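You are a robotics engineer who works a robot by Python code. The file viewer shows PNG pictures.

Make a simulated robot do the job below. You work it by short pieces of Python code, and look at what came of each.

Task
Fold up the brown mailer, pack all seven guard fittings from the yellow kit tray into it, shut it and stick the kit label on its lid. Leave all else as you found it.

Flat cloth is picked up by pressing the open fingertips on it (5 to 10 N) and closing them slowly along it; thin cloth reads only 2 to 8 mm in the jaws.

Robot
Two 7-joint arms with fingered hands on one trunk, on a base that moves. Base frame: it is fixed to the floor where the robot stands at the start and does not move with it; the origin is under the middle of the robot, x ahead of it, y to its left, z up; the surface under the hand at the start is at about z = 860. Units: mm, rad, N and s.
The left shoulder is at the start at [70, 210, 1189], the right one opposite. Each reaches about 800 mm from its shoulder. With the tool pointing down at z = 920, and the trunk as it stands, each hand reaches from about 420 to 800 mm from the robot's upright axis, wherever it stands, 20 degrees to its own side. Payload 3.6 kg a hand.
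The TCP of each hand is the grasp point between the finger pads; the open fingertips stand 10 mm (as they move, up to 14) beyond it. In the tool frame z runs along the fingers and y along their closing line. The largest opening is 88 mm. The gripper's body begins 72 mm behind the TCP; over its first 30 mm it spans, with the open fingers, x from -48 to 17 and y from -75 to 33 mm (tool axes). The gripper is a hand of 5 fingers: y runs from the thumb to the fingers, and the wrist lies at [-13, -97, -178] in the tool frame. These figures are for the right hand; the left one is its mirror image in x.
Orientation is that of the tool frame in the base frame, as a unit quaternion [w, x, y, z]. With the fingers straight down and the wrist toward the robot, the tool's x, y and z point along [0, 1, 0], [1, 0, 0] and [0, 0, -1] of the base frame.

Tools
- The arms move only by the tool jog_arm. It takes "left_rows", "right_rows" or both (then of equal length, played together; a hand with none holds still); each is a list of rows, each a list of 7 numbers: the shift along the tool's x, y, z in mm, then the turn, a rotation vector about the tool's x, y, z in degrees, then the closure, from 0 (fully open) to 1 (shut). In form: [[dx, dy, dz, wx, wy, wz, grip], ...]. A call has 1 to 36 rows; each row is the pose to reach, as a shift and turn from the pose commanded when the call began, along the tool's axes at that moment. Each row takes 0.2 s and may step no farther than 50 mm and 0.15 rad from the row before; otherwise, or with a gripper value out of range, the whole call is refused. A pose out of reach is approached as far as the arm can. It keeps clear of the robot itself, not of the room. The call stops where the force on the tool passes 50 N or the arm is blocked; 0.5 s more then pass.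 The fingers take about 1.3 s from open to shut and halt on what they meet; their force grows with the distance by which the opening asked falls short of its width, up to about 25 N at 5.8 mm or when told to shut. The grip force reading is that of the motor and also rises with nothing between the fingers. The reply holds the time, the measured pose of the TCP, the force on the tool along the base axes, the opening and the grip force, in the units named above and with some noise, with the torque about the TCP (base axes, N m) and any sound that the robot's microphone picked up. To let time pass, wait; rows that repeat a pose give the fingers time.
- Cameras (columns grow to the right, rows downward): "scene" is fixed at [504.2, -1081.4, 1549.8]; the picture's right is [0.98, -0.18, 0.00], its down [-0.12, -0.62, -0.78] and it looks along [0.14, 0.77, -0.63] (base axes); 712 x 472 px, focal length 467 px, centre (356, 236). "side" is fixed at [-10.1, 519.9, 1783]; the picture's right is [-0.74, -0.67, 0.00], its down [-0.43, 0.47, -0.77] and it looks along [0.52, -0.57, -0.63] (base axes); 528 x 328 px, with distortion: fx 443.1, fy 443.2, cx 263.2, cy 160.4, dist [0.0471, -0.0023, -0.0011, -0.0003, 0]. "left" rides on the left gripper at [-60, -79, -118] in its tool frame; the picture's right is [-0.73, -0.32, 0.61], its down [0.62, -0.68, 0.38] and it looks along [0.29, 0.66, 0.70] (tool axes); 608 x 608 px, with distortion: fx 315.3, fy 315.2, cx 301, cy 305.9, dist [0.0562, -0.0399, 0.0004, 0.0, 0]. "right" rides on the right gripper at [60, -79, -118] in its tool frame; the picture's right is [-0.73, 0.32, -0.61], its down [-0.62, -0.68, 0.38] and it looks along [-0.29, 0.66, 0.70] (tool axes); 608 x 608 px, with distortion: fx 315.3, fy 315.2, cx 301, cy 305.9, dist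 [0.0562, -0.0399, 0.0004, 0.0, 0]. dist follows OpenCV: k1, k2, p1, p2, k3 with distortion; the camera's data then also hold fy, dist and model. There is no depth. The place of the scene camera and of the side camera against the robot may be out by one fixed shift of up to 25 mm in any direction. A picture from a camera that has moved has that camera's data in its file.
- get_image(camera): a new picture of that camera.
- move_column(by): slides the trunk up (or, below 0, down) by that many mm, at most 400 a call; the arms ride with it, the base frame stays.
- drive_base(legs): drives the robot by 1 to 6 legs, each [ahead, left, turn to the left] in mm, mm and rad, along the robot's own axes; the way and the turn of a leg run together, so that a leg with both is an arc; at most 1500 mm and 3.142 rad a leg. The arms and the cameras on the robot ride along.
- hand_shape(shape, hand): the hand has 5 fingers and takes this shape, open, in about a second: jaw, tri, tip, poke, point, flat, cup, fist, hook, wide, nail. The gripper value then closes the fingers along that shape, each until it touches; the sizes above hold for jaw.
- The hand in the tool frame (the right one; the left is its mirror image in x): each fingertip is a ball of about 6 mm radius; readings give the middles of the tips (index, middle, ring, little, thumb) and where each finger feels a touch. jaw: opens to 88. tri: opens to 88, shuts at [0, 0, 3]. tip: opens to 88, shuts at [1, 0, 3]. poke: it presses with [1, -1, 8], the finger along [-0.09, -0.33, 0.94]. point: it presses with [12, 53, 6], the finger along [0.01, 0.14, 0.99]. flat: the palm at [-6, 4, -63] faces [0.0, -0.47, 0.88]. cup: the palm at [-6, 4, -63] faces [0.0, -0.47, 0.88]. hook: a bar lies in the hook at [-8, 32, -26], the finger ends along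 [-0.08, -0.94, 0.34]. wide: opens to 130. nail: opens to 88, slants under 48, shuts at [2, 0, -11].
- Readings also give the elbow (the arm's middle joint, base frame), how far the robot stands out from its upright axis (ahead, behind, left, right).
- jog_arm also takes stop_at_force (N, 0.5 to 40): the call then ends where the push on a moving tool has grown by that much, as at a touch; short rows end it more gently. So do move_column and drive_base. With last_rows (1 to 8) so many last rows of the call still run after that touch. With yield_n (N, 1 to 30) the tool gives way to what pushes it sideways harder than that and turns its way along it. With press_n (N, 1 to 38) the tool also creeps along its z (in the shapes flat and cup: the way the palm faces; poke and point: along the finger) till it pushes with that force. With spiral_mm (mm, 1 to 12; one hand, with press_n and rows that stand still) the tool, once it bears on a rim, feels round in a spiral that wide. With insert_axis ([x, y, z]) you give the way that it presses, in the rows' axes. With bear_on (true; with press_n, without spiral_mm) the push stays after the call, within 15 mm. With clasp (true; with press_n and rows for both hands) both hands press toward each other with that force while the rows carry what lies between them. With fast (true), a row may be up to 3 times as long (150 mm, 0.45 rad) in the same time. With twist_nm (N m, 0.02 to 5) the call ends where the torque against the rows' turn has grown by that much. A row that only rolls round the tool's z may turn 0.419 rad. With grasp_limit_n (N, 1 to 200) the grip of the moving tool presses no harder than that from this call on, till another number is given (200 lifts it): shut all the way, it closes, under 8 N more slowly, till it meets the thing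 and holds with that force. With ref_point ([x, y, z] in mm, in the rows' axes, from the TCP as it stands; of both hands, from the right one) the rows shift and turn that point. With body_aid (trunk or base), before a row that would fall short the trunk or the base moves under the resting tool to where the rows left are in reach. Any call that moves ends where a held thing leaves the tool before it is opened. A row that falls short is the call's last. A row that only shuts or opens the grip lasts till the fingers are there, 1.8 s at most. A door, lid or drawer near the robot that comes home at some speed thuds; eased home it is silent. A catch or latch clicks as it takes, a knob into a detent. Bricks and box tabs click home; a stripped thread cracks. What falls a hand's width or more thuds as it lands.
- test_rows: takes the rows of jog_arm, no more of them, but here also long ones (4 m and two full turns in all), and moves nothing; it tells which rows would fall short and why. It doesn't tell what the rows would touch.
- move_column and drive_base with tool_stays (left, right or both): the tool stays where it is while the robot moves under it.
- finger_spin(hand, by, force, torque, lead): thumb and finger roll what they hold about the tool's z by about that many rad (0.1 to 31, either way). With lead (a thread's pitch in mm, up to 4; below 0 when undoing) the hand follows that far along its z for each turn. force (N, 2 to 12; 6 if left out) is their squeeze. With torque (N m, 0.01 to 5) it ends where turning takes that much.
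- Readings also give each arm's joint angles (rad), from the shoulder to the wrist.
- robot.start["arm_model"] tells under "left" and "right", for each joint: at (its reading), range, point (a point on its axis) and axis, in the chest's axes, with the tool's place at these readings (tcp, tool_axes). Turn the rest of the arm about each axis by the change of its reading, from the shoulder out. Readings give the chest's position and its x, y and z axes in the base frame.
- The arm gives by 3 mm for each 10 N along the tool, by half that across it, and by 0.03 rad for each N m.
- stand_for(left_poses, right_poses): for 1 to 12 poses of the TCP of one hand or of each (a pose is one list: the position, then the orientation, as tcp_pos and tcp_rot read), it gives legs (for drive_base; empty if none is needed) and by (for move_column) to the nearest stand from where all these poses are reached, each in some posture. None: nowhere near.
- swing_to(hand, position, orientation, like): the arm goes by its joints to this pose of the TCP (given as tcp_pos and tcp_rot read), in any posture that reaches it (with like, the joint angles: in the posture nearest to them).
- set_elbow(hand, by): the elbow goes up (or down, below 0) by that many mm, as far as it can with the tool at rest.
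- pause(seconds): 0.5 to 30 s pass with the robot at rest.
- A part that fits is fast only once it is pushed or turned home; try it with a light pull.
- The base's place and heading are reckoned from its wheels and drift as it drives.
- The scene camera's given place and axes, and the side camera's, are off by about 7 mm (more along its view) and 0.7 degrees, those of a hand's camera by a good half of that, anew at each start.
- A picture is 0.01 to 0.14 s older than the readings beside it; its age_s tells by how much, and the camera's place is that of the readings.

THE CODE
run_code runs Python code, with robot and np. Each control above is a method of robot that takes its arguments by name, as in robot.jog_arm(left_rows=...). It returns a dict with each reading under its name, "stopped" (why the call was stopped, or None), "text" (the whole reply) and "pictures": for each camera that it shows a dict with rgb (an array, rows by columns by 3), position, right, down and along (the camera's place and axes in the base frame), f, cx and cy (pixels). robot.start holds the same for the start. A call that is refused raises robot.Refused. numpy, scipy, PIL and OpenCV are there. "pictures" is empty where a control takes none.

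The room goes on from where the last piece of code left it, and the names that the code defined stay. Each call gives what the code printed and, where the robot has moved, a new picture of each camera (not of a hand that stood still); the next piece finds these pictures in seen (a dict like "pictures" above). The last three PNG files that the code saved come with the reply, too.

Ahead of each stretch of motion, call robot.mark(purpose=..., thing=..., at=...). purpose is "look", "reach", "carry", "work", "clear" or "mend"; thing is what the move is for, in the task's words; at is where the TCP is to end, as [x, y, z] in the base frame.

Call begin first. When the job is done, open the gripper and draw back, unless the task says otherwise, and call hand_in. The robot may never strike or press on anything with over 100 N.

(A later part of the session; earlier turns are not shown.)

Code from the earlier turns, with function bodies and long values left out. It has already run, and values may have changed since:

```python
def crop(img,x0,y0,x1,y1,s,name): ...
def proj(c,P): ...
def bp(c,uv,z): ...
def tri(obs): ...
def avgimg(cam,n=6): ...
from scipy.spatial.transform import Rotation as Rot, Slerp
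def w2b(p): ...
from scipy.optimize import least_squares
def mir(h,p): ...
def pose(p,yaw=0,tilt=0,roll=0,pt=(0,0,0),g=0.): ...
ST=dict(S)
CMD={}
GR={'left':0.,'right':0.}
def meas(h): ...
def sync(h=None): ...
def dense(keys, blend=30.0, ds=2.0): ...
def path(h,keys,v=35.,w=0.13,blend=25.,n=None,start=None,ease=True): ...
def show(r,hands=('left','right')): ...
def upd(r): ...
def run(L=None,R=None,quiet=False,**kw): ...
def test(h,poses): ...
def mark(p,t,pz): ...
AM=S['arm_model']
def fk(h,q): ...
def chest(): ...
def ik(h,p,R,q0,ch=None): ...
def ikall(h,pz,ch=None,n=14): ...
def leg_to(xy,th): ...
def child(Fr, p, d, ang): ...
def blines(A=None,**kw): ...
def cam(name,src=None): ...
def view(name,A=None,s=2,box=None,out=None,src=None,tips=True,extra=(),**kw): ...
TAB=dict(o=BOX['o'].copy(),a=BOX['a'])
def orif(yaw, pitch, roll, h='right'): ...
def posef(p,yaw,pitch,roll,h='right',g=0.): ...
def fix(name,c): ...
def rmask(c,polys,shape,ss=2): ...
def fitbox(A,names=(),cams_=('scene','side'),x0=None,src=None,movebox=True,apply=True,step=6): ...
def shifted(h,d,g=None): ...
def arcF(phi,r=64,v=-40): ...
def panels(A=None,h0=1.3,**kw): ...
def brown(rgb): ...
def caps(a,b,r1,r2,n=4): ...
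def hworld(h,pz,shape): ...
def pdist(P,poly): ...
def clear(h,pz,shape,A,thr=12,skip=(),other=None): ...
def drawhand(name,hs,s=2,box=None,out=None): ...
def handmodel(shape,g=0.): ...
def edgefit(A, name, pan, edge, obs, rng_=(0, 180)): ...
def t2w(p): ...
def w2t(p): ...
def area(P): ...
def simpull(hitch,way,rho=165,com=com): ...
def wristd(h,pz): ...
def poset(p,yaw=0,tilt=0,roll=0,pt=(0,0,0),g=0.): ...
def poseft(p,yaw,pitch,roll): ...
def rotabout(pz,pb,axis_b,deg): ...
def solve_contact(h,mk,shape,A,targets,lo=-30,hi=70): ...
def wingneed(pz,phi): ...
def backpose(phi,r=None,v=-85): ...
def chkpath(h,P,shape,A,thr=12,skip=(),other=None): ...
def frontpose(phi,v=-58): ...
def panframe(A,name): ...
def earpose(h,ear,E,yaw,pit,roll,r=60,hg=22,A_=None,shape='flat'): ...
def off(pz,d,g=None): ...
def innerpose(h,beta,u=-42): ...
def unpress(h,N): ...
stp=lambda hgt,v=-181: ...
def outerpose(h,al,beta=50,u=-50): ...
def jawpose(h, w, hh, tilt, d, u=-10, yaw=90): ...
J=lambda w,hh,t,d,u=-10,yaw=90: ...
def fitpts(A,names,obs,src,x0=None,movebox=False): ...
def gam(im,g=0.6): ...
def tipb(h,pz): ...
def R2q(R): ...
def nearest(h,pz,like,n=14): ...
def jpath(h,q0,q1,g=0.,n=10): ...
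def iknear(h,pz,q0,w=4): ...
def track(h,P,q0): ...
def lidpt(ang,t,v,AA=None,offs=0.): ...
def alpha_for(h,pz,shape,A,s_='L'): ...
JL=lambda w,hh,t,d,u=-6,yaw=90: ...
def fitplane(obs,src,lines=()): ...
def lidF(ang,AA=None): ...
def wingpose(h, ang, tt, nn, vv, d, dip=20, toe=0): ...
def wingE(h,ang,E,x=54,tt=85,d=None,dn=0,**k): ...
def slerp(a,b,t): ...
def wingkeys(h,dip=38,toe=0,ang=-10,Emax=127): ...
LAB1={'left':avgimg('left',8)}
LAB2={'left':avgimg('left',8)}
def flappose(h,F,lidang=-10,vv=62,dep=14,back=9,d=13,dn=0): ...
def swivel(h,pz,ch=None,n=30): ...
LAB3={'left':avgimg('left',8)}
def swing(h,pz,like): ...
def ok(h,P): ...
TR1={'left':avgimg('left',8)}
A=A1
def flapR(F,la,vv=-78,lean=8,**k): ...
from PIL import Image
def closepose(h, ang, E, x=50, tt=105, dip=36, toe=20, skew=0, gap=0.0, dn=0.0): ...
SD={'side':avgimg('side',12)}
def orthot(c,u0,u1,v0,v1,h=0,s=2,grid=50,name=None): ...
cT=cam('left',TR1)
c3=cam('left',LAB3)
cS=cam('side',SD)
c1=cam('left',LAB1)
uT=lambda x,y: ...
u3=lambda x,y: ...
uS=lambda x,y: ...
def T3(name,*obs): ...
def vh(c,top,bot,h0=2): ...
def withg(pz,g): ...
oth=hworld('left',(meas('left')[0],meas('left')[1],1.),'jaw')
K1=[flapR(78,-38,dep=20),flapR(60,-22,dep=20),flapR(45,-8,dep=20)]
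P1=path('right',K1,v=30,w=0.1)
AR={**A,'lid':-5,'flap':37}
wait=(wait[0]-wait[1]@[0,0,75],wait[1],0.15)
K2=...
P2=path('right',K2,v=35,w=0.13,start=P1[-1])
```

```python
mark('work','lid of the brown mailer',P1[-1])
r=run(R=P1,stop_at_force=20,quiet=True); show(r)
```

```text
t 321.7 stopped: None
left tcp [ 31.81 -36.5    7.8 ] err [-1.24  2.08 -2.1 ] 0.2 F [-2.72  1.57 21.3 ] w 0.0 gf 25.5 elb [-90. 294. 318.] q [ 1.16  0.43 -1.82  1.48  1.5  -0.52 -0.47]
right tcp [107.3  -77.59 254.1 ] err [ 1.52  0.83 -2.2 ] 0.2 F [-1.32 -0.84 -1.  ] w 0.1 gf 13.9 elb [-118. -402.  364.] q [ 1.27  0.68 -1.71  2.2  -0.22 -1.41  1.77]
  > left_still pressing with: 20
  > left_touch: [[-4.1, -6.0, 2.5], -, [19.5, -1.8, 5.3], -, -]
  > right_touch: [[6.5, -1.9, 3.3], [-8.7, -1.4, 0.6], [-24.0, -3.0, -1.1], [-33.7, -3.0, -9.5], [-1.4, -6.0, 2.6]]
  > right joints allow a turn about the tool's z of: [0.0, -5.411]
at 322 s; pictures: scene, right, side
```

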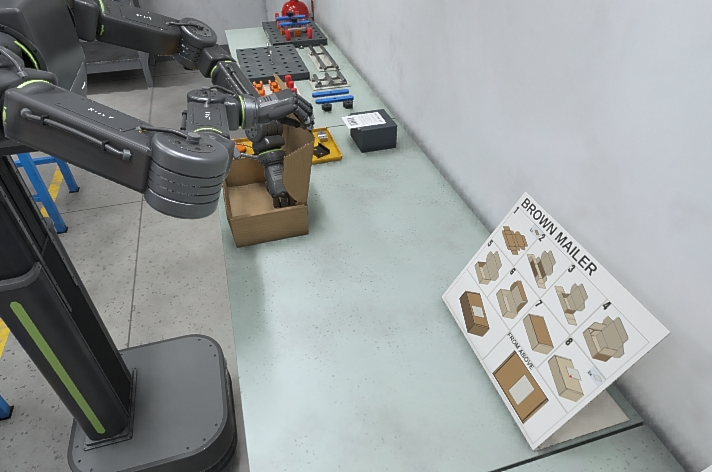

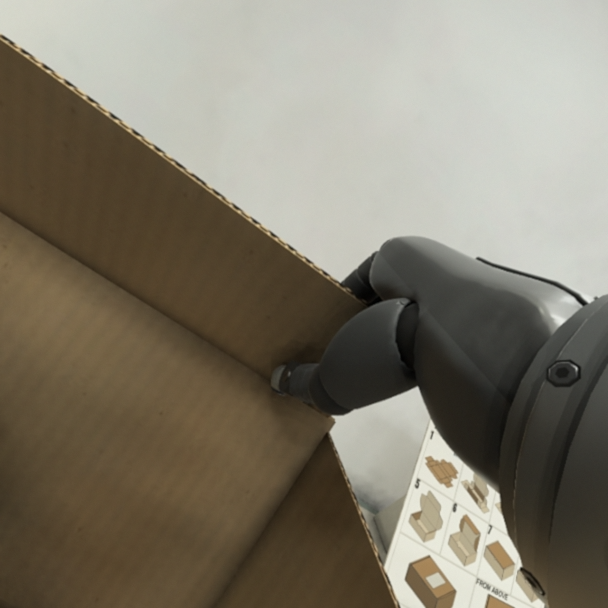

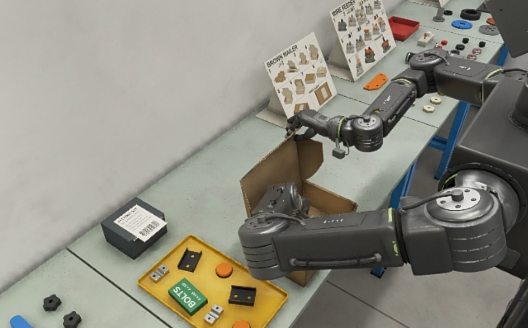

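```python
sync('right'); 
K2=[withg(flapR(43,-7,dep=25),.66),withg(flapR(42,-6,dep=32,vv=-95),.5),withg(flapR(42,-6,dep=32,vv=-150),.45),K2[2],wait]
PR=path('right',K2,v=35,w=0.13); print(len(PR),ok('right',PR))
chkpath('right',PR,'jaw',AR,thr=8)
sv_=CMD['left']; unpress('left',20)
hov=poset([47,486,95],-98,g=0.)
KL=[pose([22,-36,22],-86,g=1),pose([-35,-30,70],-88,g=.9),pose([-45,-10,125],-90,g=.6),pose([-45,165,130],-92,g=.2),pose([20,260,120],-95,g=0),hov]
PL=path('left',KL,v=42,w=0.13); print(len(PL),ok('left',PL))
chkpath('left',PL,'jaw',AR,thr=14)
print(np.array(track('left',PL,np.array(ST['left_joint angles']))).round(2)[::3])
PLd=[(CMD['left'][0],CMD['left'][1],1.)]*2+PL
for i in range(0,len(PLd),2):
    c=clear('left',PLd[i],'jaw',AR,thr=-50,other=hworld('right',PR[min(i,len(PR)-1)],'jaw'))
    o1=hworld('left',PLd[i],'jaw'); o2=hworld('right',PR[min(i,len(PR)-1)],'jaw')
    print(i,round(min((np.linalg.norm(a[:,None]-b[None],axis=2)-ra[:,None]-rb[None]).min() for a,ra in o1.values() for b,rb in o2.values())),end='; ')
```

```text
16 True
right 0 [(-4, 'palm', 'flap'), (-4, 'thumb', 'flap'), (0, 'index', 'flap'), (1, 'little', 'flap')]
right 1 [(-1, 'palm', 'flap'), (3, 'index', 'flap'), (4, 'middle', 'flap'), (7, 'thumb', 'flap')]
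right 2 [(8, 'palm', 'flap')]
15 True
left 0 [(8, 'index', 'base'), (8, 'middle', 'base'), (10, 'middle', 'table'), (10, 'thumb', 'base')]
[[ 1.17  0.45 -1.82  1.53  1.51 -0.54 -0.49]
 [ 1.33  0.65 -1.81  1.98  1.38 -0.67 -0.23]
 [ 1.35  1.02 -1.78  2.08  1.67 -0.73 -0.69]
 [ 1.31  1.2  -1.71  1.86  2.01 -0.92 -1.23]
 [ 1.27  1.   -1.63  1.26  2.2  -1.19 -1.65]]
0 99; 2 112; 4 139; 6 179; 8 262; 10 334; 12 385; 14 409; 16 430;
at 322 s; pictures: scene, side
```

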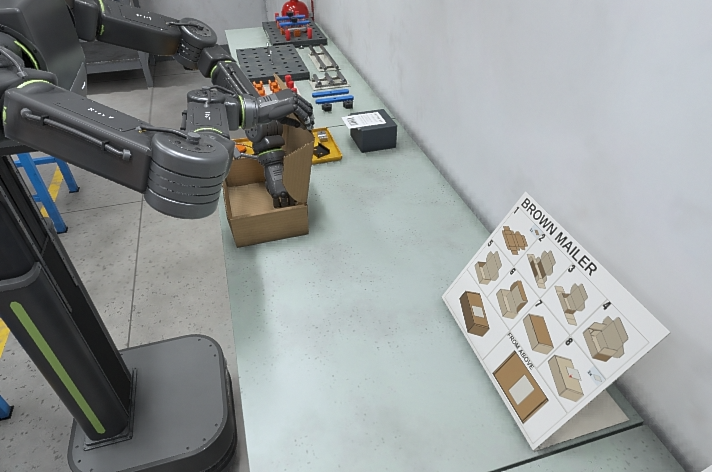

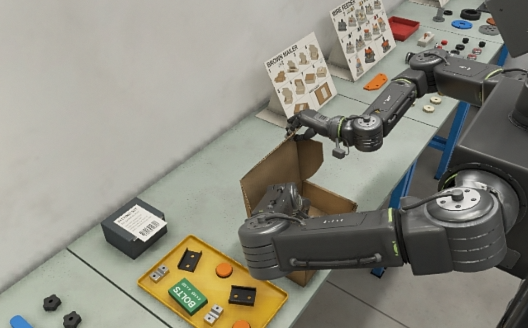

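```python
Ra=path('right',K2[:3],v=28,w=0.13,n=6)
mark('clear','tuck flap of the brown mailer',Ra[-1])
r=run(R=Ra,grasp_limit_n=200,quiet=True); show(r,['right'])
if not r['stopped']:
    Rb=path('right',K2[3:],v=35,w=0.13)
    unpress('left',20); PL=path('left',KL,v=42,w=0.13)
    mark('reach','box of bolts',PL[-1])
    r=run(L=PL,R=Rb)
    if not r['stopped']:
        r=robot.hand_shape(shape='tri',hand='left'); upd(r); GR['left']=0.; show(r,['left']); print(ST['left_fingertips'])
```

```text
t 323.6 stopped: None
right tcp [  92.29 -152.67  269.4 ] err [-1.87 -2.25  1.73] 0.3 F [0.01 0.1  0.2 ] w 45.8 gf 0.1 elb [-179. -467.  371.] q [ 1.2   0.98 -1.59  2.35 -0.21 -1.25  1.7 ]
  > left_still pressing with: 20
  > left_touch: [[-4.0, -5.6, 3.6], -, [19.1, 0.5, 5.0], -, -]
  > right joints allow a turn about the tool's z of: [0.175, -1.571]
t 328.1 stopped: None
left tcp [129.96 313.49  94.  ] err [ 1.95  1.09 -1.  ] 0.2 F [-0.15 -0.38 -0.7 ] w 80.4 gf 0.0 elb [-121.  381.  370.] q [ 1.26  0.76 -1.61  0.75  2.25 -1.4  -1.89]
right tcp [ 117.89 -197.29  221.1 ] err [-0.4  -1.86  3.41] 0.2 F [ 0.89 -0.12  0.  ] w 74.7 gf 0.1 elb [-171. -458.  370.] q [ 1.18  0.94 -1.44  1.31  2.61 -0.94 -0.14]
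  > left joints allow a turn about the tool's z of: [0.0, -1.047]
  > right joints allow a turn about the tool's z of: [1.571, -0.698]
t 329.4 stopped: None
left tcp [129.95 313.4   93.9 ] err [ 1.94  0.99 -1.1 ] 0.3 F [-0.17 -1.29 -0.8 ] w 80.3 gf 0.1 elb [-121.  381.  370.] q [ 1.26  0.76 -1.61  0.75  2.25 -1.4  -1.89]
[[-7.4, 48.2, 3.2], [6.8, 49.4, 2.3], [21.3, -6.7, -41.8], [31.0, -8.1, -46.1], [-0.5, -49.8, 0.8]]
at 330 s; pictures: scene, right, left, side
```

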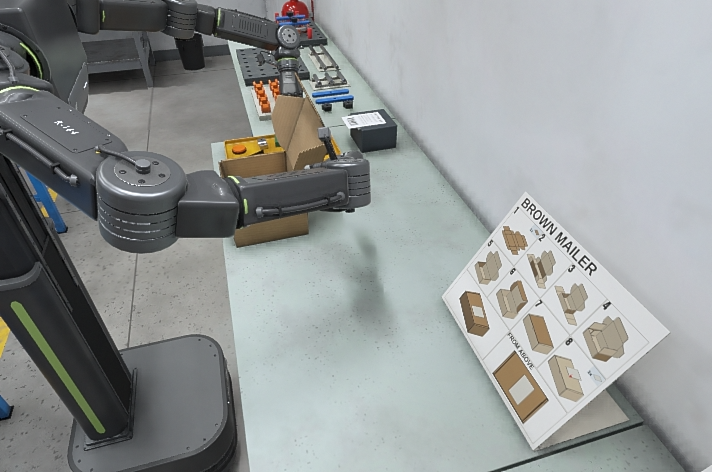

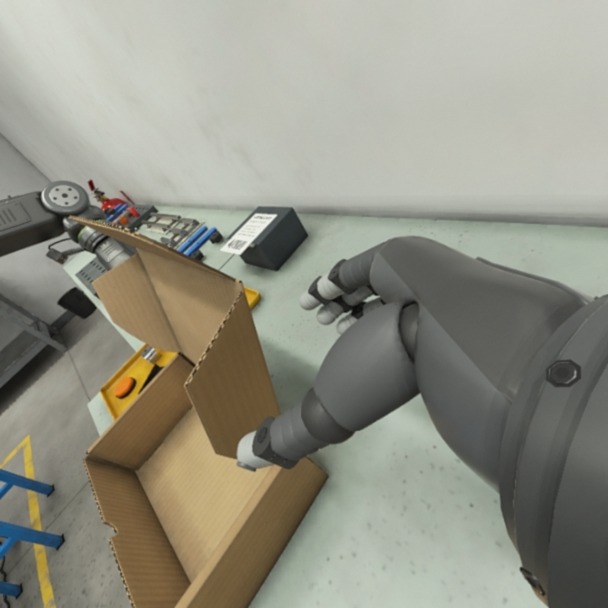

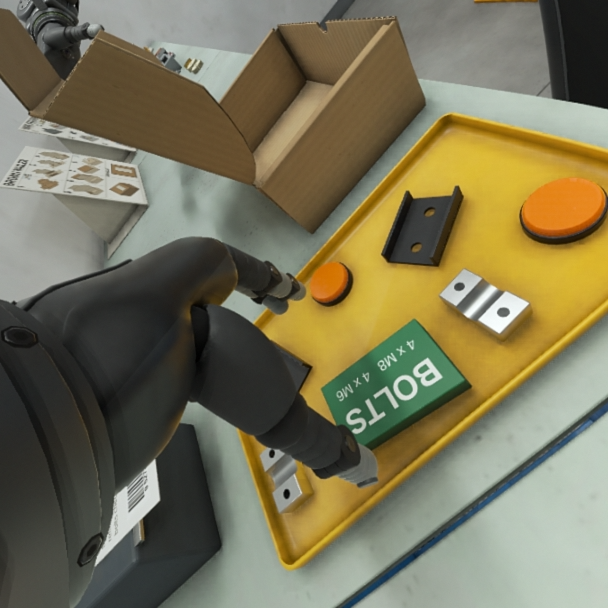

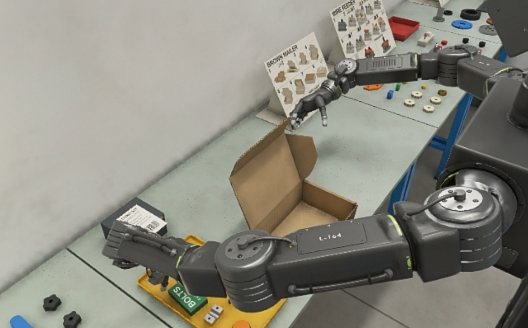

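```python
TR2={'left':avgimg('left',6)}; c2=cam('left',TR2)
crop(TR2['left']['rgb'],240,150,608,540,3,'a.png')
orthot(c2,-180,210,320,570,h=14,s=3,name='b.png')
print(w2t(c2['position']))
for k in ST:
    if 'stand' in k or 'trunk' in k or 'robot' in k: print(k,ST[k])
```

```text
[  6.82 574.64 215.86]
trunk travel left (down, up) [-839.0, 101.0]
robot x, y, heading [25.4, -206.8, 0.12]
stands out [626.0, 267.0, 485.0, 505.0]
at 334 s; pictures: a.png, b.png
```

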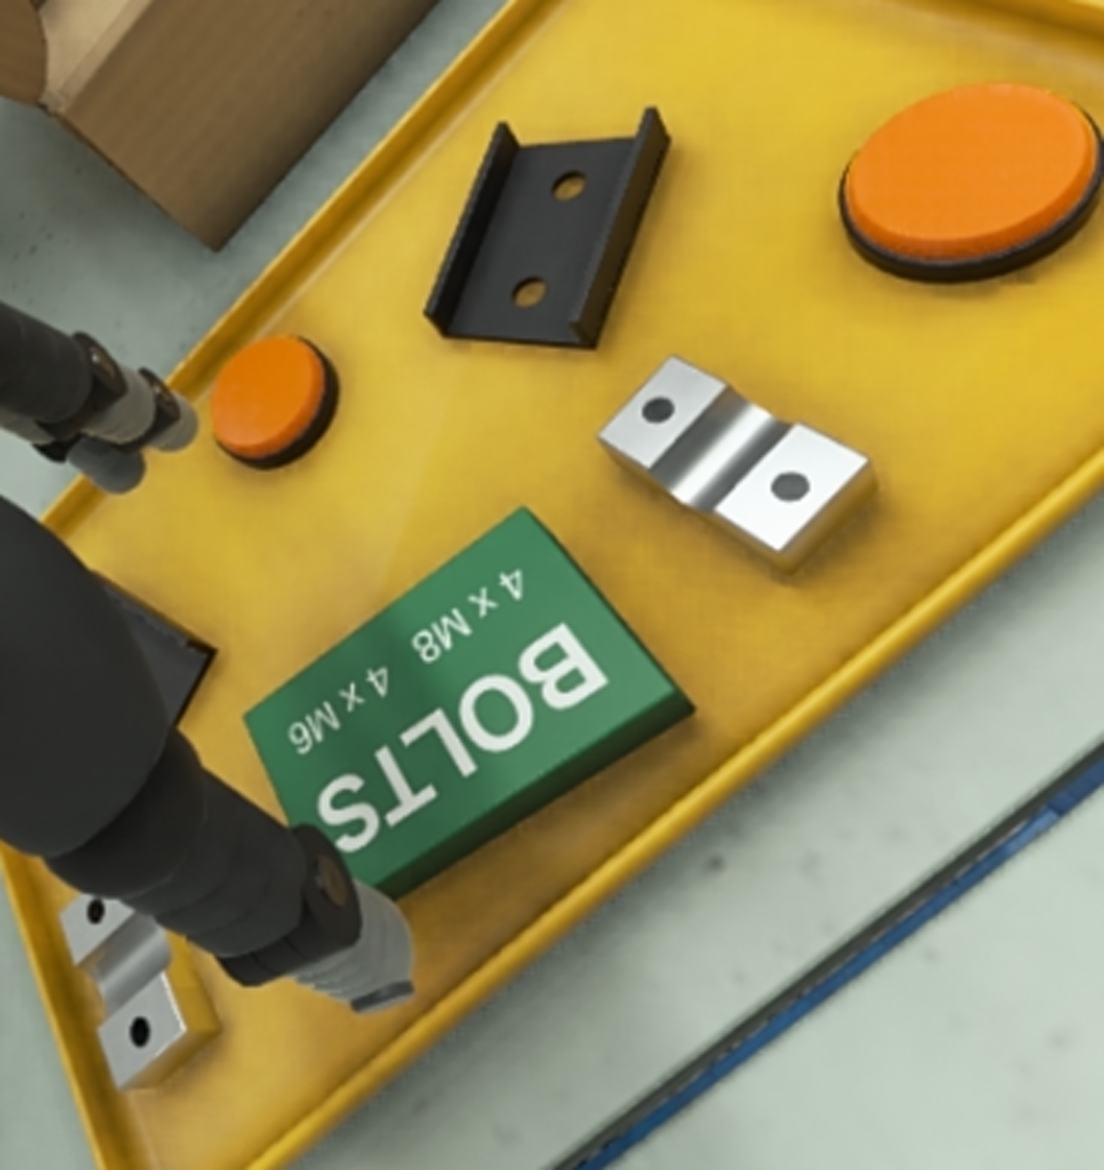

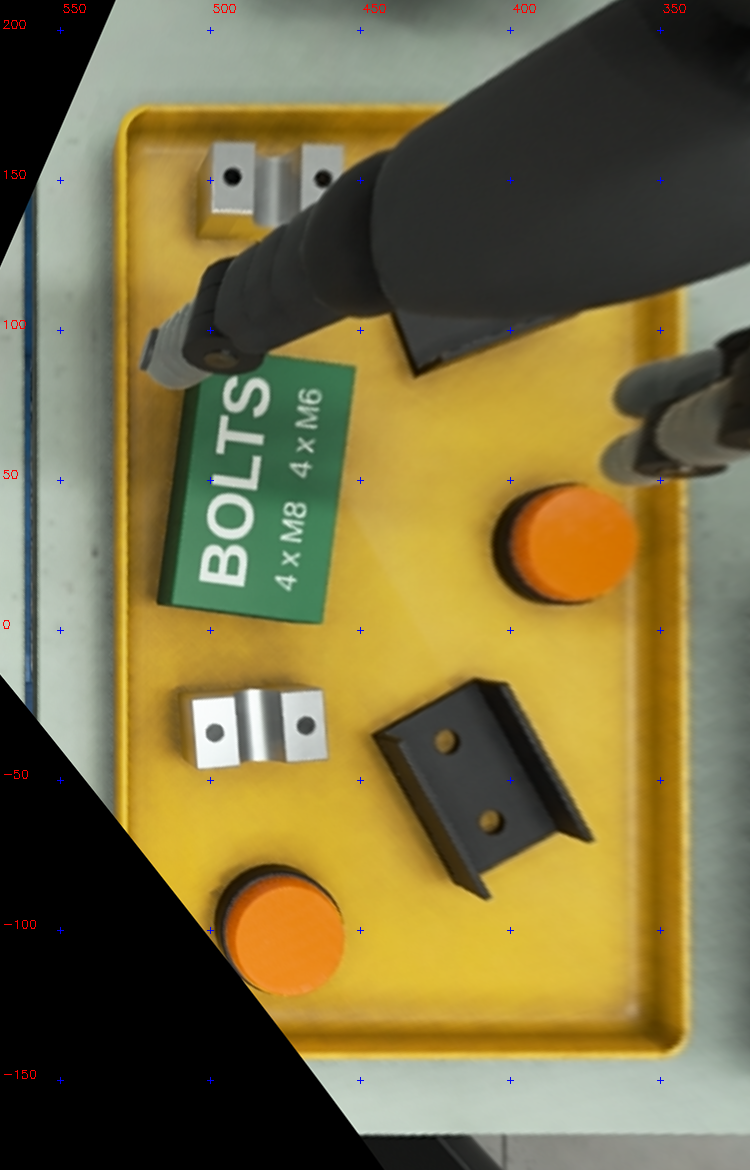

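```python
u2=lambda x,y:((x+.5)/3-.5+240,(y+.5)/3-.5+150)
T3('P1 hole far',(cT,uT(712,341)),(c3,u3(397,489)),(c2,u2(529,293))); T3('P1 hole near',(cT,uT(821,255)),(c3,u3(490,635)),(c2,u2(568,186)))
T3('P1 hole far 3/2',(c3,u3(397,489)),(c2,u2(529,293)))
T3('C1 hole r',(cT,uT(650,692)),(c2,u2(657,409)))
T3('C2 hole r',(cT,uT(102,556)),(c2,u2(96,911))); T3('C2 hole l',(cT,uT(76,704)),(c2,u2(140,1031)))
T3('bolts near r',(cT,uT(507,639)),(c2,u2(525,506))); T3('bolts far r',(cT,uT(254,536)),(c2,u2(245,720)))
for nm,uv,h in (('b nr',(525,506),21),('b fr',(245,720),21),('b nl',(676,684),21),('C1 r',(657,409),16),('C1 l',(790,486),16),('C2 r',(96,911),16),('C2 l',(140,1031),16),('D1',(266,395),15),('D2',(970,163),15)):
    print(nm,w2t(bp(c2,u2(*uv),860+h)).round(1))
print('bolts h',vh(c2,u2(676,684),u2(694,709),4),'clamp',vh(c2,u2(779,551),u2(786,575),4),vh(c2,u2(186,1027),u2(219,1028),4),'plate',vh(c2,u2(582,328),u2(595,348),4))
print(w2t(bp(c1,(225,527),860+14)))
```

```text
P1 hole far [-39.5 414.8   6.3] [1.0, 1.6, 1.0]
P1 hole near [-67.2 399.5   6.8] [0.7, 1.4, 0.9]
P1 hole far 3/2 [-40.  414.1   3.9] [1.0, 1.0]
C1 hole r [-30.8 470.3  18.8] [0.2, 0.2]
C2 hole r [148.  464.3  18.1] [0.6, 0.6]
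C2 hole l [148.3 494.1  18.2] [0.3, 0.3]
bolts near r [  2.7 466.4  20.8] [0.8, 0.8]
bolts far r [ 86.2 455.7  19.4] [0.6, 0.6]
b nr [  2.2 467.2  21. ]
b fr [ 85.1 457.3  21. ]
b nl [  7.9 514.4  21. ]
C1 r [-31.4 469.   16. ]
C1 l [-33.8 499.3  16. ]
C2 r [148.9 463.7  16. ]
C2 l [149.6 493.5  16. ]
D1 [ 28.5 380.6  15. ]
D2 [-102.9  475.5   15. ]
bolts h (array([  9.1, 514.7,   4. ]), np.float64(17.5), np.float64(2.3)) clamp (array([-21.9, 507.1,   4. ]), np.float64(13.0), np.float64(1.9)) (array([137.5, 500.5,   4. ]), np.float64(12.75), np.float64(0.8)) plate (array([-37.1, 439.8,   4. ]), np.float64(10.0), np.float64(0.1))
[ 28.03 378.5   14.  ]
at 334 s; pictures: none, as the robot has not moved
```

```python
IT={'bolts':([47.1,485.3,11],-97.1),'C2':([148.7,479,10],-91.3),'P2':([116.5,404,10],20.5),'D1':([28.2,380,9],0),'C1':([-32,484.8,10],4.5),'P1':([-53.8,407,10],-61.2),'D2':([-103,475.5,9],-60)}
def marg(h,pz,ch,q0):
    rg=np.array(AM[h]['range']); cp,cR=ch; pl=cR.T@(pz[0]-cp); Rl=cR.T@pz[1]; mid=rg.mean(1); hw=(rg[:,1]-rg[:,0])/2
    def f(q):
        a,b,_,_=fk(h,q); return np.r_[a-pl,200*Rot.from_matrix(b@Rl.T).as_rotvec(),3*((q-mid)/hw)**5]
    s=least_squares(f,np.clip(q0,rg[:,0]+1e-3,rg[:,1]-1e-3),bounds=(rg[:,0],rg[:,1]),max_nfev=40)
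    e=np.linalg.norm(s.fun[:6]); m=np.min(np.minimum(s.x-rg[:,0],rg[:,1]-s.x))
    return (round(float(m),2) if e<2 else -round(float(e))),s.x
def chs(du,dv,dz,dth=0):
    cp,cR=chest(); Rz=Rot.from_euler('z',dth,degrees=True).as_matrix(); return (cp+Rot.from_euler('z',TAB['a']).as_matrix()@[du,dv,dz],Rz@cR)
print(w2b(poset([0,0,0],-90,roll=20)[0]-poset([0,0,0],-90,roll=20)[1]@[0,0,100])-w2b(poset([0,0,0],-90)[0]))
qa=np.array([1.3,.8,-1.65,1.3,2.,-1.,-1.2])
def evalst(du,dv,dz,roll,dth=0):
    ch=chs(du,dv,dz,dth); out={}
    for k,(p,y) in IT.items():
        out[k]=marg('left',poset(p,y,roll=roll if k in('bolts','C2') else 0),ch,qa if y<-30 else np.array([1.5,.6,-1.9,1.5,2.4,-.9,.3]))[0]
    for k,p,y,rl in (('pb',[18,-66,10],-90,roll),('p0',[35,5,10],0,0),('c0',[-25,130,125],0,0),('c90',[-40,130,125],-90,0),('pd',[-50,-66,10],-90,0)):
        out[k]=marg('left',pose(p,y,roll=rl),ch,np.array([1.2,.5,-1.8,1.5,1.5,-.55,-.4]) if y<-30 else np.array([1.5,.6,-1.9,1.5,2.2,-.8,.5]))[0]
    return out
for st in ((0,0,0,0),(0,0,0,-20),(0,0,0,20),(0,150,0,0),(0,150,0,20),(0,150,0,-20),(40,150,0,20),(40,150,-50,20),(40,150,0,-20),(40,150,-50,-20),(40,200,0,-20),(80,80,0,-20),(80,80,0,20)):
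    print(st,evalst(*st))
```

```text
[-34.2    0.59  93.97]
(0, 0, 0, 0) {'bolts': -4, 'C2': -59, 'P2': 0.49, 'D1': 0.55, 'C1': 0.69, 'P1': 0.8, 'D2': 0.82, 'pb': 0.61, 'p0': 0.2, 'c0': 0.13, 'c90': 0.45, 'pd': 0.61}
(0, 0, 0, -20) {'bolts': -43, 'C2': -99, 'P2': 0.49, 'D1': 0.55, 'C1': 0.69, 'P1': 0.8, 'D2': 0.82, 'pb': 0.43, 'p0': 0.2, 'c0': 0.13, 'c90': 0.45, 'pd': 0.61}
(0, 0, 0, 20) {'bolts': 0.35, 'C2': -24, 'P2': 0.49, 'D1': 0.55, 'C1': 0.69, 'P1': 0.8, 'D2': 0.82, 'pb': 0.7, 'p0': 0.2, 'c0': 0.13, 'c90': 0.45, 'pd': 0.61}
(0, 150, 0, 0) {'bolts': 0.31, 'C2': -36, 'P2': 0.36, 'D1': 0.36, 'C1': 0.33, 'P1': 0.76, 'D2': 0.6, 'pb': 0.29, 'p0': 0.18, 'c0': 0.19, 'c90': 0.51, 'pd': 0.38}
(0, 150, 0, 20) {'bolts': 0.59, 'C2': 0.33, 'P2': 0.36, 'D1': 0.36, 'C1': 0.33, 'P1': 0.76, 'D2': 0.6, 'pb': 0.37, 'p0': 0.18, 'c0': 0.19, 'c90': 0.51, 'pd': 0.38}
(0, 150, 0, -20) {'bolts': -19, 'C2': -79, 'P2': 0.36, 'D1': 0.36, 'C1': 0.33, 'P1': 0.76, 'D2': 0.6, 'pb': -4, 'p0': 0.18, 'c0': 0.19, 'c90': 0.51, 'pd': 0.38}
(40, 150, 0, 20) {'bolts': 0.65, 'C2': 0.53, 'P2': 0.3, 'D1': 0.29, 'C1': 0.27, 'P1': 0.62, 'D2': 0.48, 'pb': 0.41, 'p0': 0.14, 'c0': 0.15, 'c90': 0.37, 'pd': 0.41}
(40, 150, -50, 20) {'bolts': 0.61, 'C2': 0.53, 'P2': 0.27, 'D1': 0.26, 'C1': 0.22, 'P1': 0.49, 'D2': 0.34, 'pb': 0.43, 'p0': 0.15, 'c0': 0.19, 'c90': 0.3, 'pd': 0.43}
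(40, 150, 0, -20) {'bolts': 0.03, 'C2': -53, 'P2': 0.3, 'D1': 0.29, 'C1': 0.27, 'P1': 0.62, 'D2': 0.48, 'pb': 0.21, 'p0': 0.14, 'c0': 0.15, 'c90': 0.37, 'pd': 0.41}
(40, 150, -50, -20) {'bolts': 0.08, 'C2': -40, 'P2': 0.27, 'D1': 0.26, 'C1': 0.22, 'P1': 0.49, 'D2': 0.34, 'pb': 0.29, 'p0': 0.15, 'c0': 0.19, 'c90': 0.3, 'pd': 0.43}
(40, 200, 0, -20) {'bolts': 0.09, 'C2': -51, 'P2': 0.28, 'D1': 0.26, 'C1': 0.18, 'P1': 0.64, 'D2': 0.46, 'pb': -7, 'p0': 0.11, 'c0': 0.16, 'c90': 0.45, 'pd': 0.24}
(80, 80, 0, -20) {'bolts': 0.1, 'C2': -35, 'P2': 0.28, 'D1': 0.29, 'C1': 0.39, 'P1': 0.51, 'D2': 0.44, 'pb': 0.54, 'p0': 0.1, 'c0': 0.01, 'c90': 0.17, 'pd': 0.55}
(80, 80, 0, 20) {'bolts': 0.62, 'C2': 0.51, 'P2': 0.28, 'D1': 0.29, 'C1': 0.39, 'P1': 0.51, 'D2': 0.44, 'pb': 0.54, 'p0': 0.1, 'c0': 0.01, 'c90': 0.17, 'pd': 0.55}
at 334 s; pictures: none, as the robot has not moved
```

```python
for st in ((0,0,-60,20),(0,0,-110,20),(0,0,-60,26),(0,0,-110,26),(0,0,-160,20),(30,100,0,20),(30,100,0,12),(50,120,0,0),(60,160,-40,0),(0,0,0,20,-12)):
    print(st,evalst(*st))
print(marg('left',pose([35,5,10],0),chs(0,0,0),np.array([1.5,.6,-1.9,1.5,2.2,-.8,.5]))[1].round(2))
for y in (0,-15,-30,-45): print(y,[marg('left',pose(p,y),chs(0,0,dz),np.array([1.5,.6,-1.9,1.5,2.2,-.8,.5]))[0] for dz in (0,-80) for p in ([35,5,10],[-20,0,125],[-25,130,125])])
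print(robot.stand_for(left_poses=[list(map(float,pz[0]))+R2q(pz[1]) for pz in [poset(*IT['bolts']),poset(*IT['C2']),pose([18,-66,10],-90)]]).get('text'))
```

```text
(0, 0, -60, 20) {'bolts': 0.36, 'C2': -7, 'P2': 0.42, 'D1': 0.47, 'C1': 0.56, 'P1': 0.69, 'D2': 0.67, 'pb': 0.61, 'p0': 0.2, 'c0': 0.04, 'c90': 0.37, 'pd': 0.58}
(0, 0, -110, 20) {'bolts': 0.35, 'C2': 0.19, 'P2': 0.38, 'D1': 0.43, 'C1': 0.46, 'P1': 0.62, 'D2': 0.57, 'pb': 0.58, 'p0': 0.22, 'c0': 0.0, 'c90': 0.34, 'pd': 0.56}
(0, 0, -60, 26) {'bolts': 0.41, 'C2': 0.27, 'P2': 0.42, 'D1': 0.47, 'C1': 0.56, 'P1': 0.69, 'D2': 0.67, 'pb': 0.6, 'p0': 0.2, 'c0': 0.04, 'c90': 0.37, 'pd': 0.58}
(0, 0, -110, 26) {'bolts': 0.4, 'C2': 0.31, 'P2': 0.38, 'D1': 0.43, 'C1': 0.46, 'P1': 0.62, 'D2': 0.57, 'pb': 0.55, 'p0': 0.22, 'c0': 0.0, 'c90': 0.34, 'pd': 0.56}
(0, 0, -160, 20) {'bolts': 0.32, 'C2': 0.2, 'P2': 0.34, 'D1': 0.38, 'C1': 0.39, 'P1': 0.55, 'D2': 0.5, 'pb': 0.53, 'p0': 0.25, 'c0': 0.0, 'c90': 0.33, 'pd': 0.5}
(30, 100, 0, 20) {'bolts': 0.59, 'C2': 0.44, 'P2': 0.34, 'D1': 0.35, 'C1': 0.4, 'P1': 0.66, 'D2': 0.55, 'pb': 0.56, 'p0': 0.16, 'c0': 0.13, 'c90': 0.35, 'pd': 0.57}
(30, 100, 0, 12) {'bolts': 0.47, 'C2': 0.29, 'P2': 0.34, 'D1': 0.35, 'C1': 0.4, 'P1': 0.66, 'D2': 0.55, 'pb': 0.54, 'p0': 0.16, 'c0': 0.13, 'c90': 0.35, 'pd': 0.57}
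(50, 120, 0, 0) {'bolts': 0.39, 'C2': -7, 'P2': 0.3, 'D1': 0.29, 'C1': 0.32, 'P1': 0.59, 'D2': 0.47, 'pb': 0.47, 'p0': 0.14, 'c0': 0.13, 'c90': 0.3, 'pd': 0.52}
(60, 160, -40, 0) {'bolts': 0.43, 'C2': 0.28, 'P2': 0.25, 'D1': 0.22, 'C1': 0.17, 'P1': 0.45, 'D2': 0.3, 'pb': 0.37, 'p0': 0.12, 'c0': 0.18, 'c90': 0.26, 'pd': 0.4}
(0, 0, 0, 20, -12) {'bolts': 0.39, 'C2': -3, 'P2': 0.48, 'D1': 0.58, 'C1': 0.61, 'P1': 0.74, 'D2': 0.42, 'pb': 0.68, 'p0': 0.14, 'c0': -2, 'c90': 0.3, 'pd': 0.64}
[ 1.26  0.33 -2.07  1.76  0.42 -1.21  1.93]
0 [0.2, 0.18, 0.13, 0.21, 0.24, 0.02]
-15 [0.32, 0.22, 0.14, 0.28, 0.21, 0.02]
-30 [0.47, 0.3, 0.17, 0.4, 0.21, 0.06]
-45 [0.62, 0.34, 0.24, 0.55, 0.24, 0.13]
legs: [[225.0, 75.0, 0.0]]
by: 0.0
at 336 s; pictures: scene, side
```

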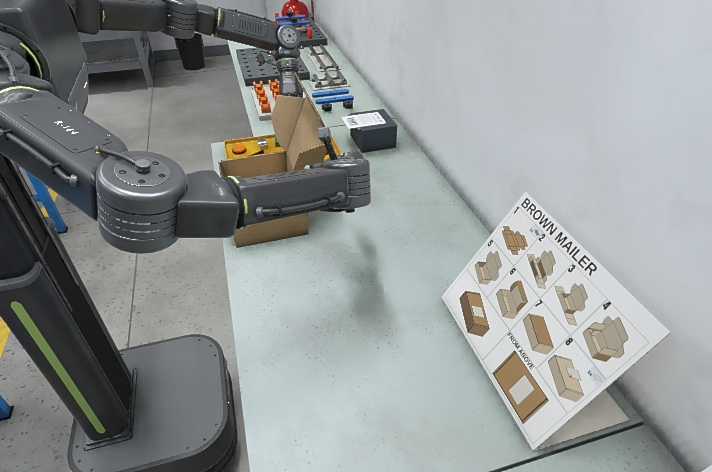

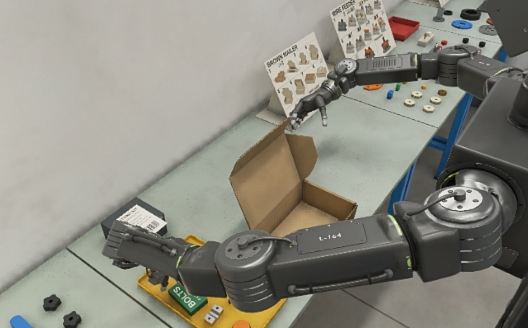

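```python
_hm2=handmodel
def handmodel(shape,g=0.):
    M=_hm2('jaw' if shape=='tri' else shape,g)
    if shape=='tri':
        M['ring']=caps((-25,20,-54),(-25,28,-25),9.5,9,4)+caps((-25,28,-25),(-21,-7,-42),9,7,4)
        M['little']=caps((-39,14,-60),(-38,20,-33),9.5,9,4)+caps((-38,20,-33),(-31,-8,-46),9,7,4)
        M['index']=[(c+[2,0,0],r) for c,r in M['index']]; M['middle']=[(c+[2,0,0],r) for c,r in M['middle']]
    return M
gof=lambda w:float(np.clip((88-w)/88,0,1))
PT=(0,0,2.5)
LAY={'bolts':([20,-66,11.5],-90,20,56),'C2':([48,55,10],-90,22,52),'D1':([2,60,8],-65,0,49),'P2':([37,-6,8],0,0,48),'P1':([-36,-4,8],-90,0,48),'C1':([-45,56,8],-90,0,52),'D2':([-48,-66,8],-90,0,49)}
for k,(p,y,rl,w) in LAY.items():
    pz=pose(p,y,roll=rl,pt=PT,g=gof(w))
    print(k,clear('left',pz,'tri',AR,thr=22,skip=('base','table','eBL','eFL','eBR','eFR','oL','oR'))[:6])
    print('   up',clear('left',off(pz,[0,0,60]),'tri',AR,thr=22,skip=('base','table','eBL','eFL','eBR','eFR','oL','oR'))[:4],clear('left',off(pz,[0,0,110]),'tri',AR,thr=22,skip=('base','table','eBL','eFL','eBR','eFR','oL','oR'))[:4])
AR=fitbox(AR,('lid','flap','wL','wR'),movebox=False,apply=False)
view('right',AR,s=1.5);view('left',AR,s=1.5);view('side',AR,s=5,box=(200,90,390,280));
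```

```text
bolts [(1, 'middle', 'iR'), (4, 'index', 'iR'), (6, 'cam', 'front'), (17, 'ring', 'iR'), (19, 'palm', 'iR'), (19, 'palm', 'sR')]
   up [(5, 'middle', 'iR'), (5, 'middle', 'sR'), (7, 'index', 'iR'), (7, 'index', 'sR')] []
C2 [(-8, 'wrist', 'wL'), (2, 'cam', 'sL'), (4, 'flange', 'wL'), (5, 'little', 'back'), (6, 'cam', 'iL'), (13, 'little', 'lid')]
   up [(1, 'wrist', 'wL'), (4, 'flange', 'wL'), (12, 'little', 'lid'), (19, 'ring', 'lid')] [(13, 'flange', 'wL'), (19, 'little', 'lid')]
D1 [(12, 'wrist', 'wL'), (16, 'flange', 'wL'), (16, 'palm', 'iL'), (16, 'palm', 'sL'), (16, 'thumb', 'iL'), (16, 'thumb', 'sL')]
   up [(17, 'flange', 'wL'), (21, 'wrist', 'wL')] []
P2 [(-6, 'middle', 'back'), (-2, 'index', 'back'), (9, 'ring', 'back'), (13, 'palm', 'back'), (15, 'palm', 'lid'), (17, 'little', 'back')]
   up [(0, 'middle', 'lid'), (2, 'middle', 'back'), (3, 'index', 'lid'), (4, 'index', 'back')] [(7, 'middle', 'lid'), (11, 'index', 'lid'), (21, 'ring', 'lid')]
P1 []
   up [] []
C1 [(15, 'thumb', 'iL'), (15, 'thumb', 'sL'), (19, 'flange', 'sL'), (19, 'wrist', 'wL'), (20, 'flange', 'iL'), (20, 'index', 'front')]
   up [] []
D2 [(2, 'middle', 'iR'), (6, 'index', 'iR'), (17, 'index', 'front'), (17, 'ring', 'iR'), (18, 'palm', 'front'), (19, 'palm', 'iR')]
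   up [(7, 'middle', 'iR'), (7, 'middle', 'sR'), (9, 'index', 'iR'), (9, 'index', 'sR')] []
fit [-19.95  45.72  68.49  65.46] box in table frame [-75.6  171.43   0.  ] 0.99 edge -110.3
at 336 s; pictures: right.png, left.png, side.png
```

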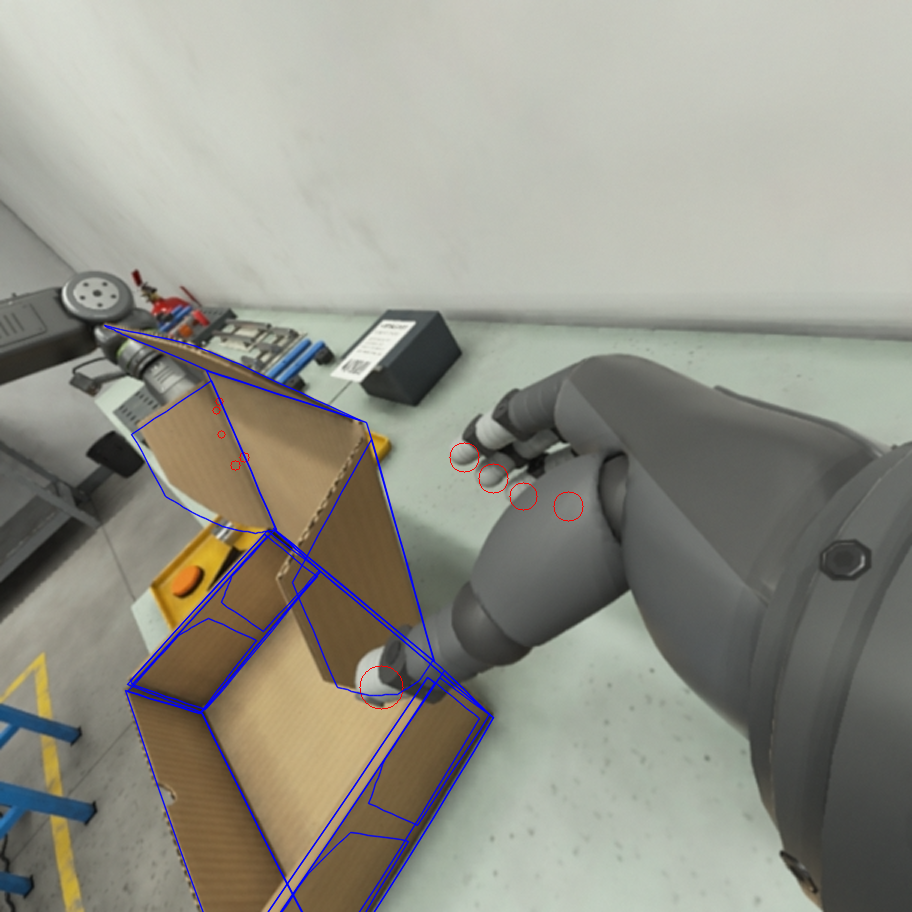

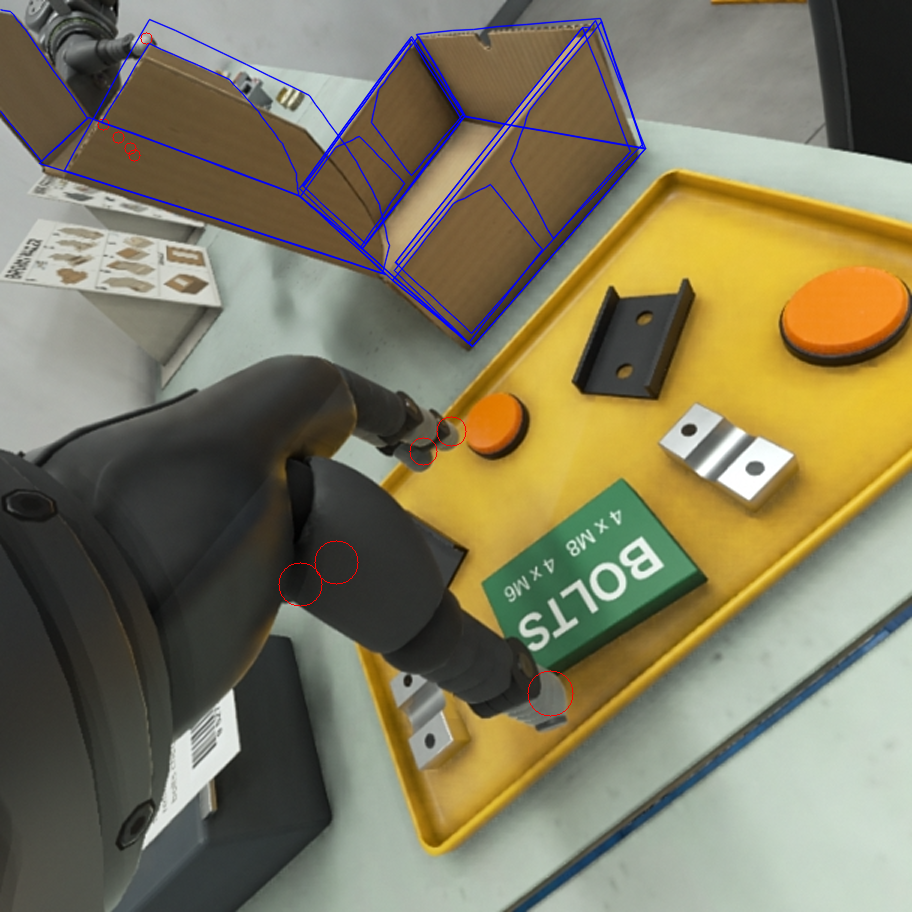

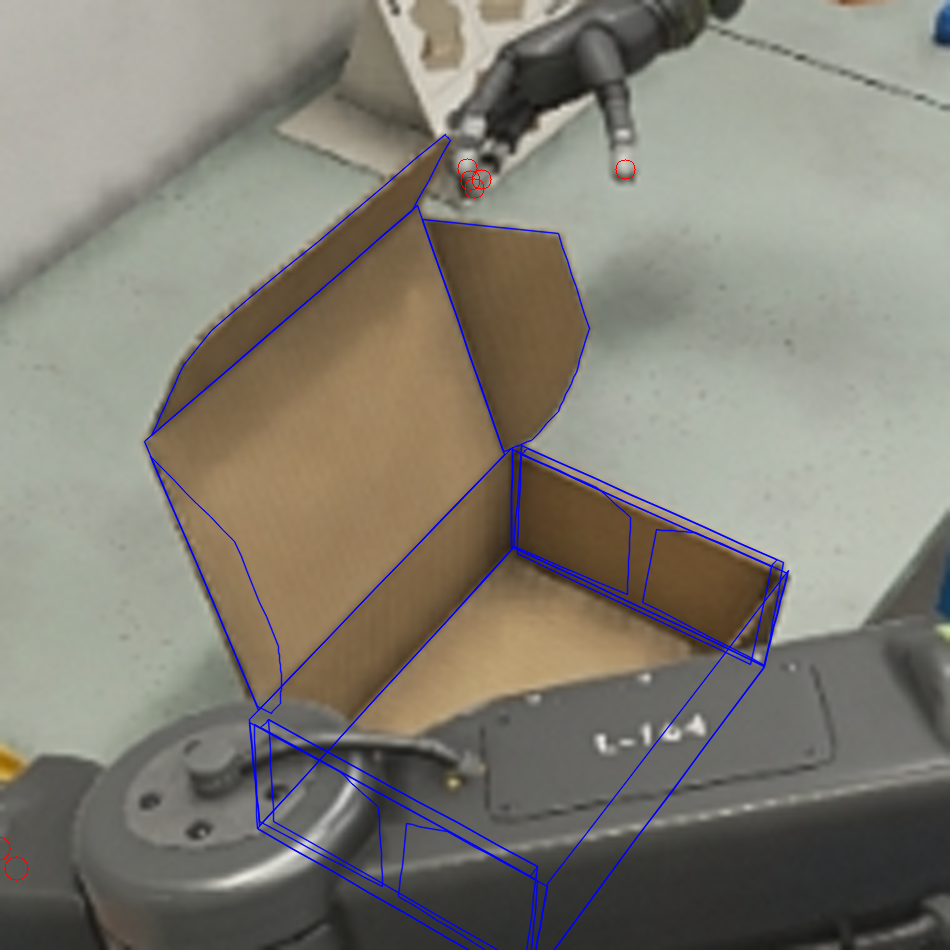

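```python
from scipy.spatial import cKDTree
from scipy.optimize import differential_evolution
from scipy import ndimage
AR={k:float(v) for k,v in AR.items()}; A=dict(AR)
PN=panels(AR); pts=[]
for n in ('front','back','lid','flap','wL','wR','iL','iR','sL','sR','oL','oR'):
    poly=PN[n]; c=poly.mean(0)
    for a,b in zip(poly,np.roll(poly,-1,0)):
        m=int(max(np.linalg.norm(a-c),np.linalg.norm(b-c),np.linalg.norm(a-b))/1.5)+2
        s,t=np.meshgrid(np.linspace(0,1,m),np.linspace(0,1,m)); k=s+t<=1.0001
        pts.append(c+np.outer(s[k],a-c)+np.outer(t[k],b-c))
pts=np.vstack(pts); G0=np.array([-260,-280,-10.]); gs=2.; shp=(260,280,200); occ=np.ones(shp,bool); ii=np.round((pts-G0)/gs).astype(int); occ[tuple(ii.T)]=False
SDF=ndimage.distance_transform_edt(occ)*gs-1.1
sdf=lambda P:ndimage.map_coordinates(SDF,((P-G0)/gs).T,order=1,mode='nearest')
DIM={'bolts':(84,48,19.5),'C2':(24,44,15.5),'C1':(24,44,15.5),'P1':(58,40,14.5),'P2':(58,40,14.5),'D1':(41,41,14.5),'D2':(41,41,14.5)}  # along x, along closing, top
RL={'bolts':17,'C2':22}; HS={}
for k,(lx,ly,top) in DIM.items():
    pz=pose([0,0,11.5 if k=='bolts' else 10 if k=='C2' else 8.5],0,roll=RL.get(k,0),pt=PT,g=gof(ly+7)); W=hworld('left',pz,'tri')
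    HS[k]=(np.vstack([v[0] for v in W.values()]),np.concatenate([v[1] for v in W.values()]))
def R2(y): c,s=np.cos(np.radians(y)),np.sin(np.radians(y)); return np.array([[c,-s],[s,c]])
def d_item(k,x,P):
    lx,ly,top=DIM[k]; q=(P[:,:2]-x[:2])@R2(x[2])
    if k[0]=='D': d2=np.linalg.norm(q,axis=1)-lx/2
    else:
        e=np.abs(q)-[ly/2,lx/2]; d2=np.linalg.norm(np.maximum(e,0),axis=1)+np.minimum(e.max(1),0)
    dz=P[:,2]-top; return np.hypot(np.maximum(d2,0),np.maximum(dz,0))+np.minimum(np.maximum(d2,dz),0)
OUT={}
for k,(lx,ly,top) in DIM.items():
    if k[0]=='D': t=np.arange(16)*np.pi/8; OUT[k]=np.c_[np.cos(t),np.sin(t)]*lx/2
    else:
        s=np.linspace(-1,1,6); OUT[k]=np.r_[np.c_[s,s*0+1],np.c_[s,s*0-1],np.c_[s*0+1,s],np.c_[s*0-1,s],[[0,0]]]*[ly/2,lx/2]
def layclear(order,X,det=False):
    out=[]
    for i,k in enumerate(order):
        x=X[i]; P,r=HS[k]; Q=np.c_[P[:,:2]@R2(x[2]).T+x[:2],P[:,2]]
        w=min((sdf(Q+[0,0,dz])-r).min() for dz in (0,35,70))
        o=OUT[k]@R2(x[2]).T+x[:2]; ow=min((o[:,0]+72).min(),(80-o[:,0]).min(),(113-np.abs(o[:,1])).min())
        lo=Q[:,2]<40; hi=min([(d_item(order[j],X[j],Q[lo])-r[lo]).min() for j in range(i)]+[30])
        ii_=min([d_item(order[j],X[j],np.c_[o,np.zeros(len(o))]).min() for j in range(i)]+[30])
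        out.append([w,ow,hi+2,ii_])
    return np.array(out)
import time; t0=time.time()
order=['bolts','C2','P2','D1','P1','C1','D2']
def solve(order,yaws,seed):
    rg=np.random.default_rng(seed); best=None
    def cost(z):
        X=np.c_[z.reshape(7,2),yaws]; c=layclear(order,X); return np.maximum(9-c,0).ravel()
    z=np.c_[rg.uniform(-45,40,7),rg.uniform(-85,60,7)].ravel()
    s=least_squares(cost,z,diff_step=None,max_nfev=25,x_scale=10,jac='2-point')
    X=np.c_[s.x.reshape(7,2),yaws]; return layclear(order,X).min(),X
res=[]; rg=np.random.default_rng(0)
while time.time()-t0<50:
    yw=[-90,rg.choice([-90,0]),rg.choice([0,0,-90]),rg.choice([0,-45,-90]),rg.choice([-90,0]),rg.choice([-90,-90,0]),rg.choice([-90,-45,0])]
    res.append(solve(order,np.array(yw,float),int(rg.integers(1e9))))
res.sort(key=lambda a:-a[0]); print(len(res))
for m,X in res[:5]: print(round(m,1),X.round().tolist())
```

```text
30
-9.2 [[39.0, -93.0, -90.0], [-29.0, 33.0, 0.0], [-39.0, -64.0, -90.0], [24.0, 24.0, -45.0], [19.0, -33.0, 0.0], [-23.0, -10.0, -90.0], [-3.0, 66.0, 0.0]]
-9.6 [[34.0, 20.0, -90.0], [-35.0, 90.0, 0.0], [-13.0, -45.0, -90.0], [-33.0, 23.0, -90.0], [-17.0, 67.0, 0.0], [31.0, -89.0, -90.0], [24.0, -88.0, -90.0]]
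-9.8 [[-21.0, -61.0, -90.0], [-24.0, -7.0, 0.0], [24.0, 72.0, 0.0], [16.0, 19.0, 0.0], [-32.0, 71.0, -90.0], [-8.0, 9.0, -90.0], [-15.0, -24.0, 0.0]]
-9.9 [[37.0, -4.0, -90.0], [-57.0, -56.0, 0.0], [58.0, -75.0, 0.0], [-26.0, 41.0, 0.0], [24.0, 64.0, 0.0], [-31.0, 4.0, 0.0], [13.0, -65.0, -90.0]]
-12.0 [[43.0, -17.0, -90.0], [-13.0, 18.0, -90.0], [28.0, 53.0, 0.0], [27.0, -93.0, -90.0], [-40.0, 11.0, 0.0], [-17.0, 38.0, -90.0], [-35.0, -52.0, -45.0]]
at 336 s; pictures: none, as the robot has not moved
```

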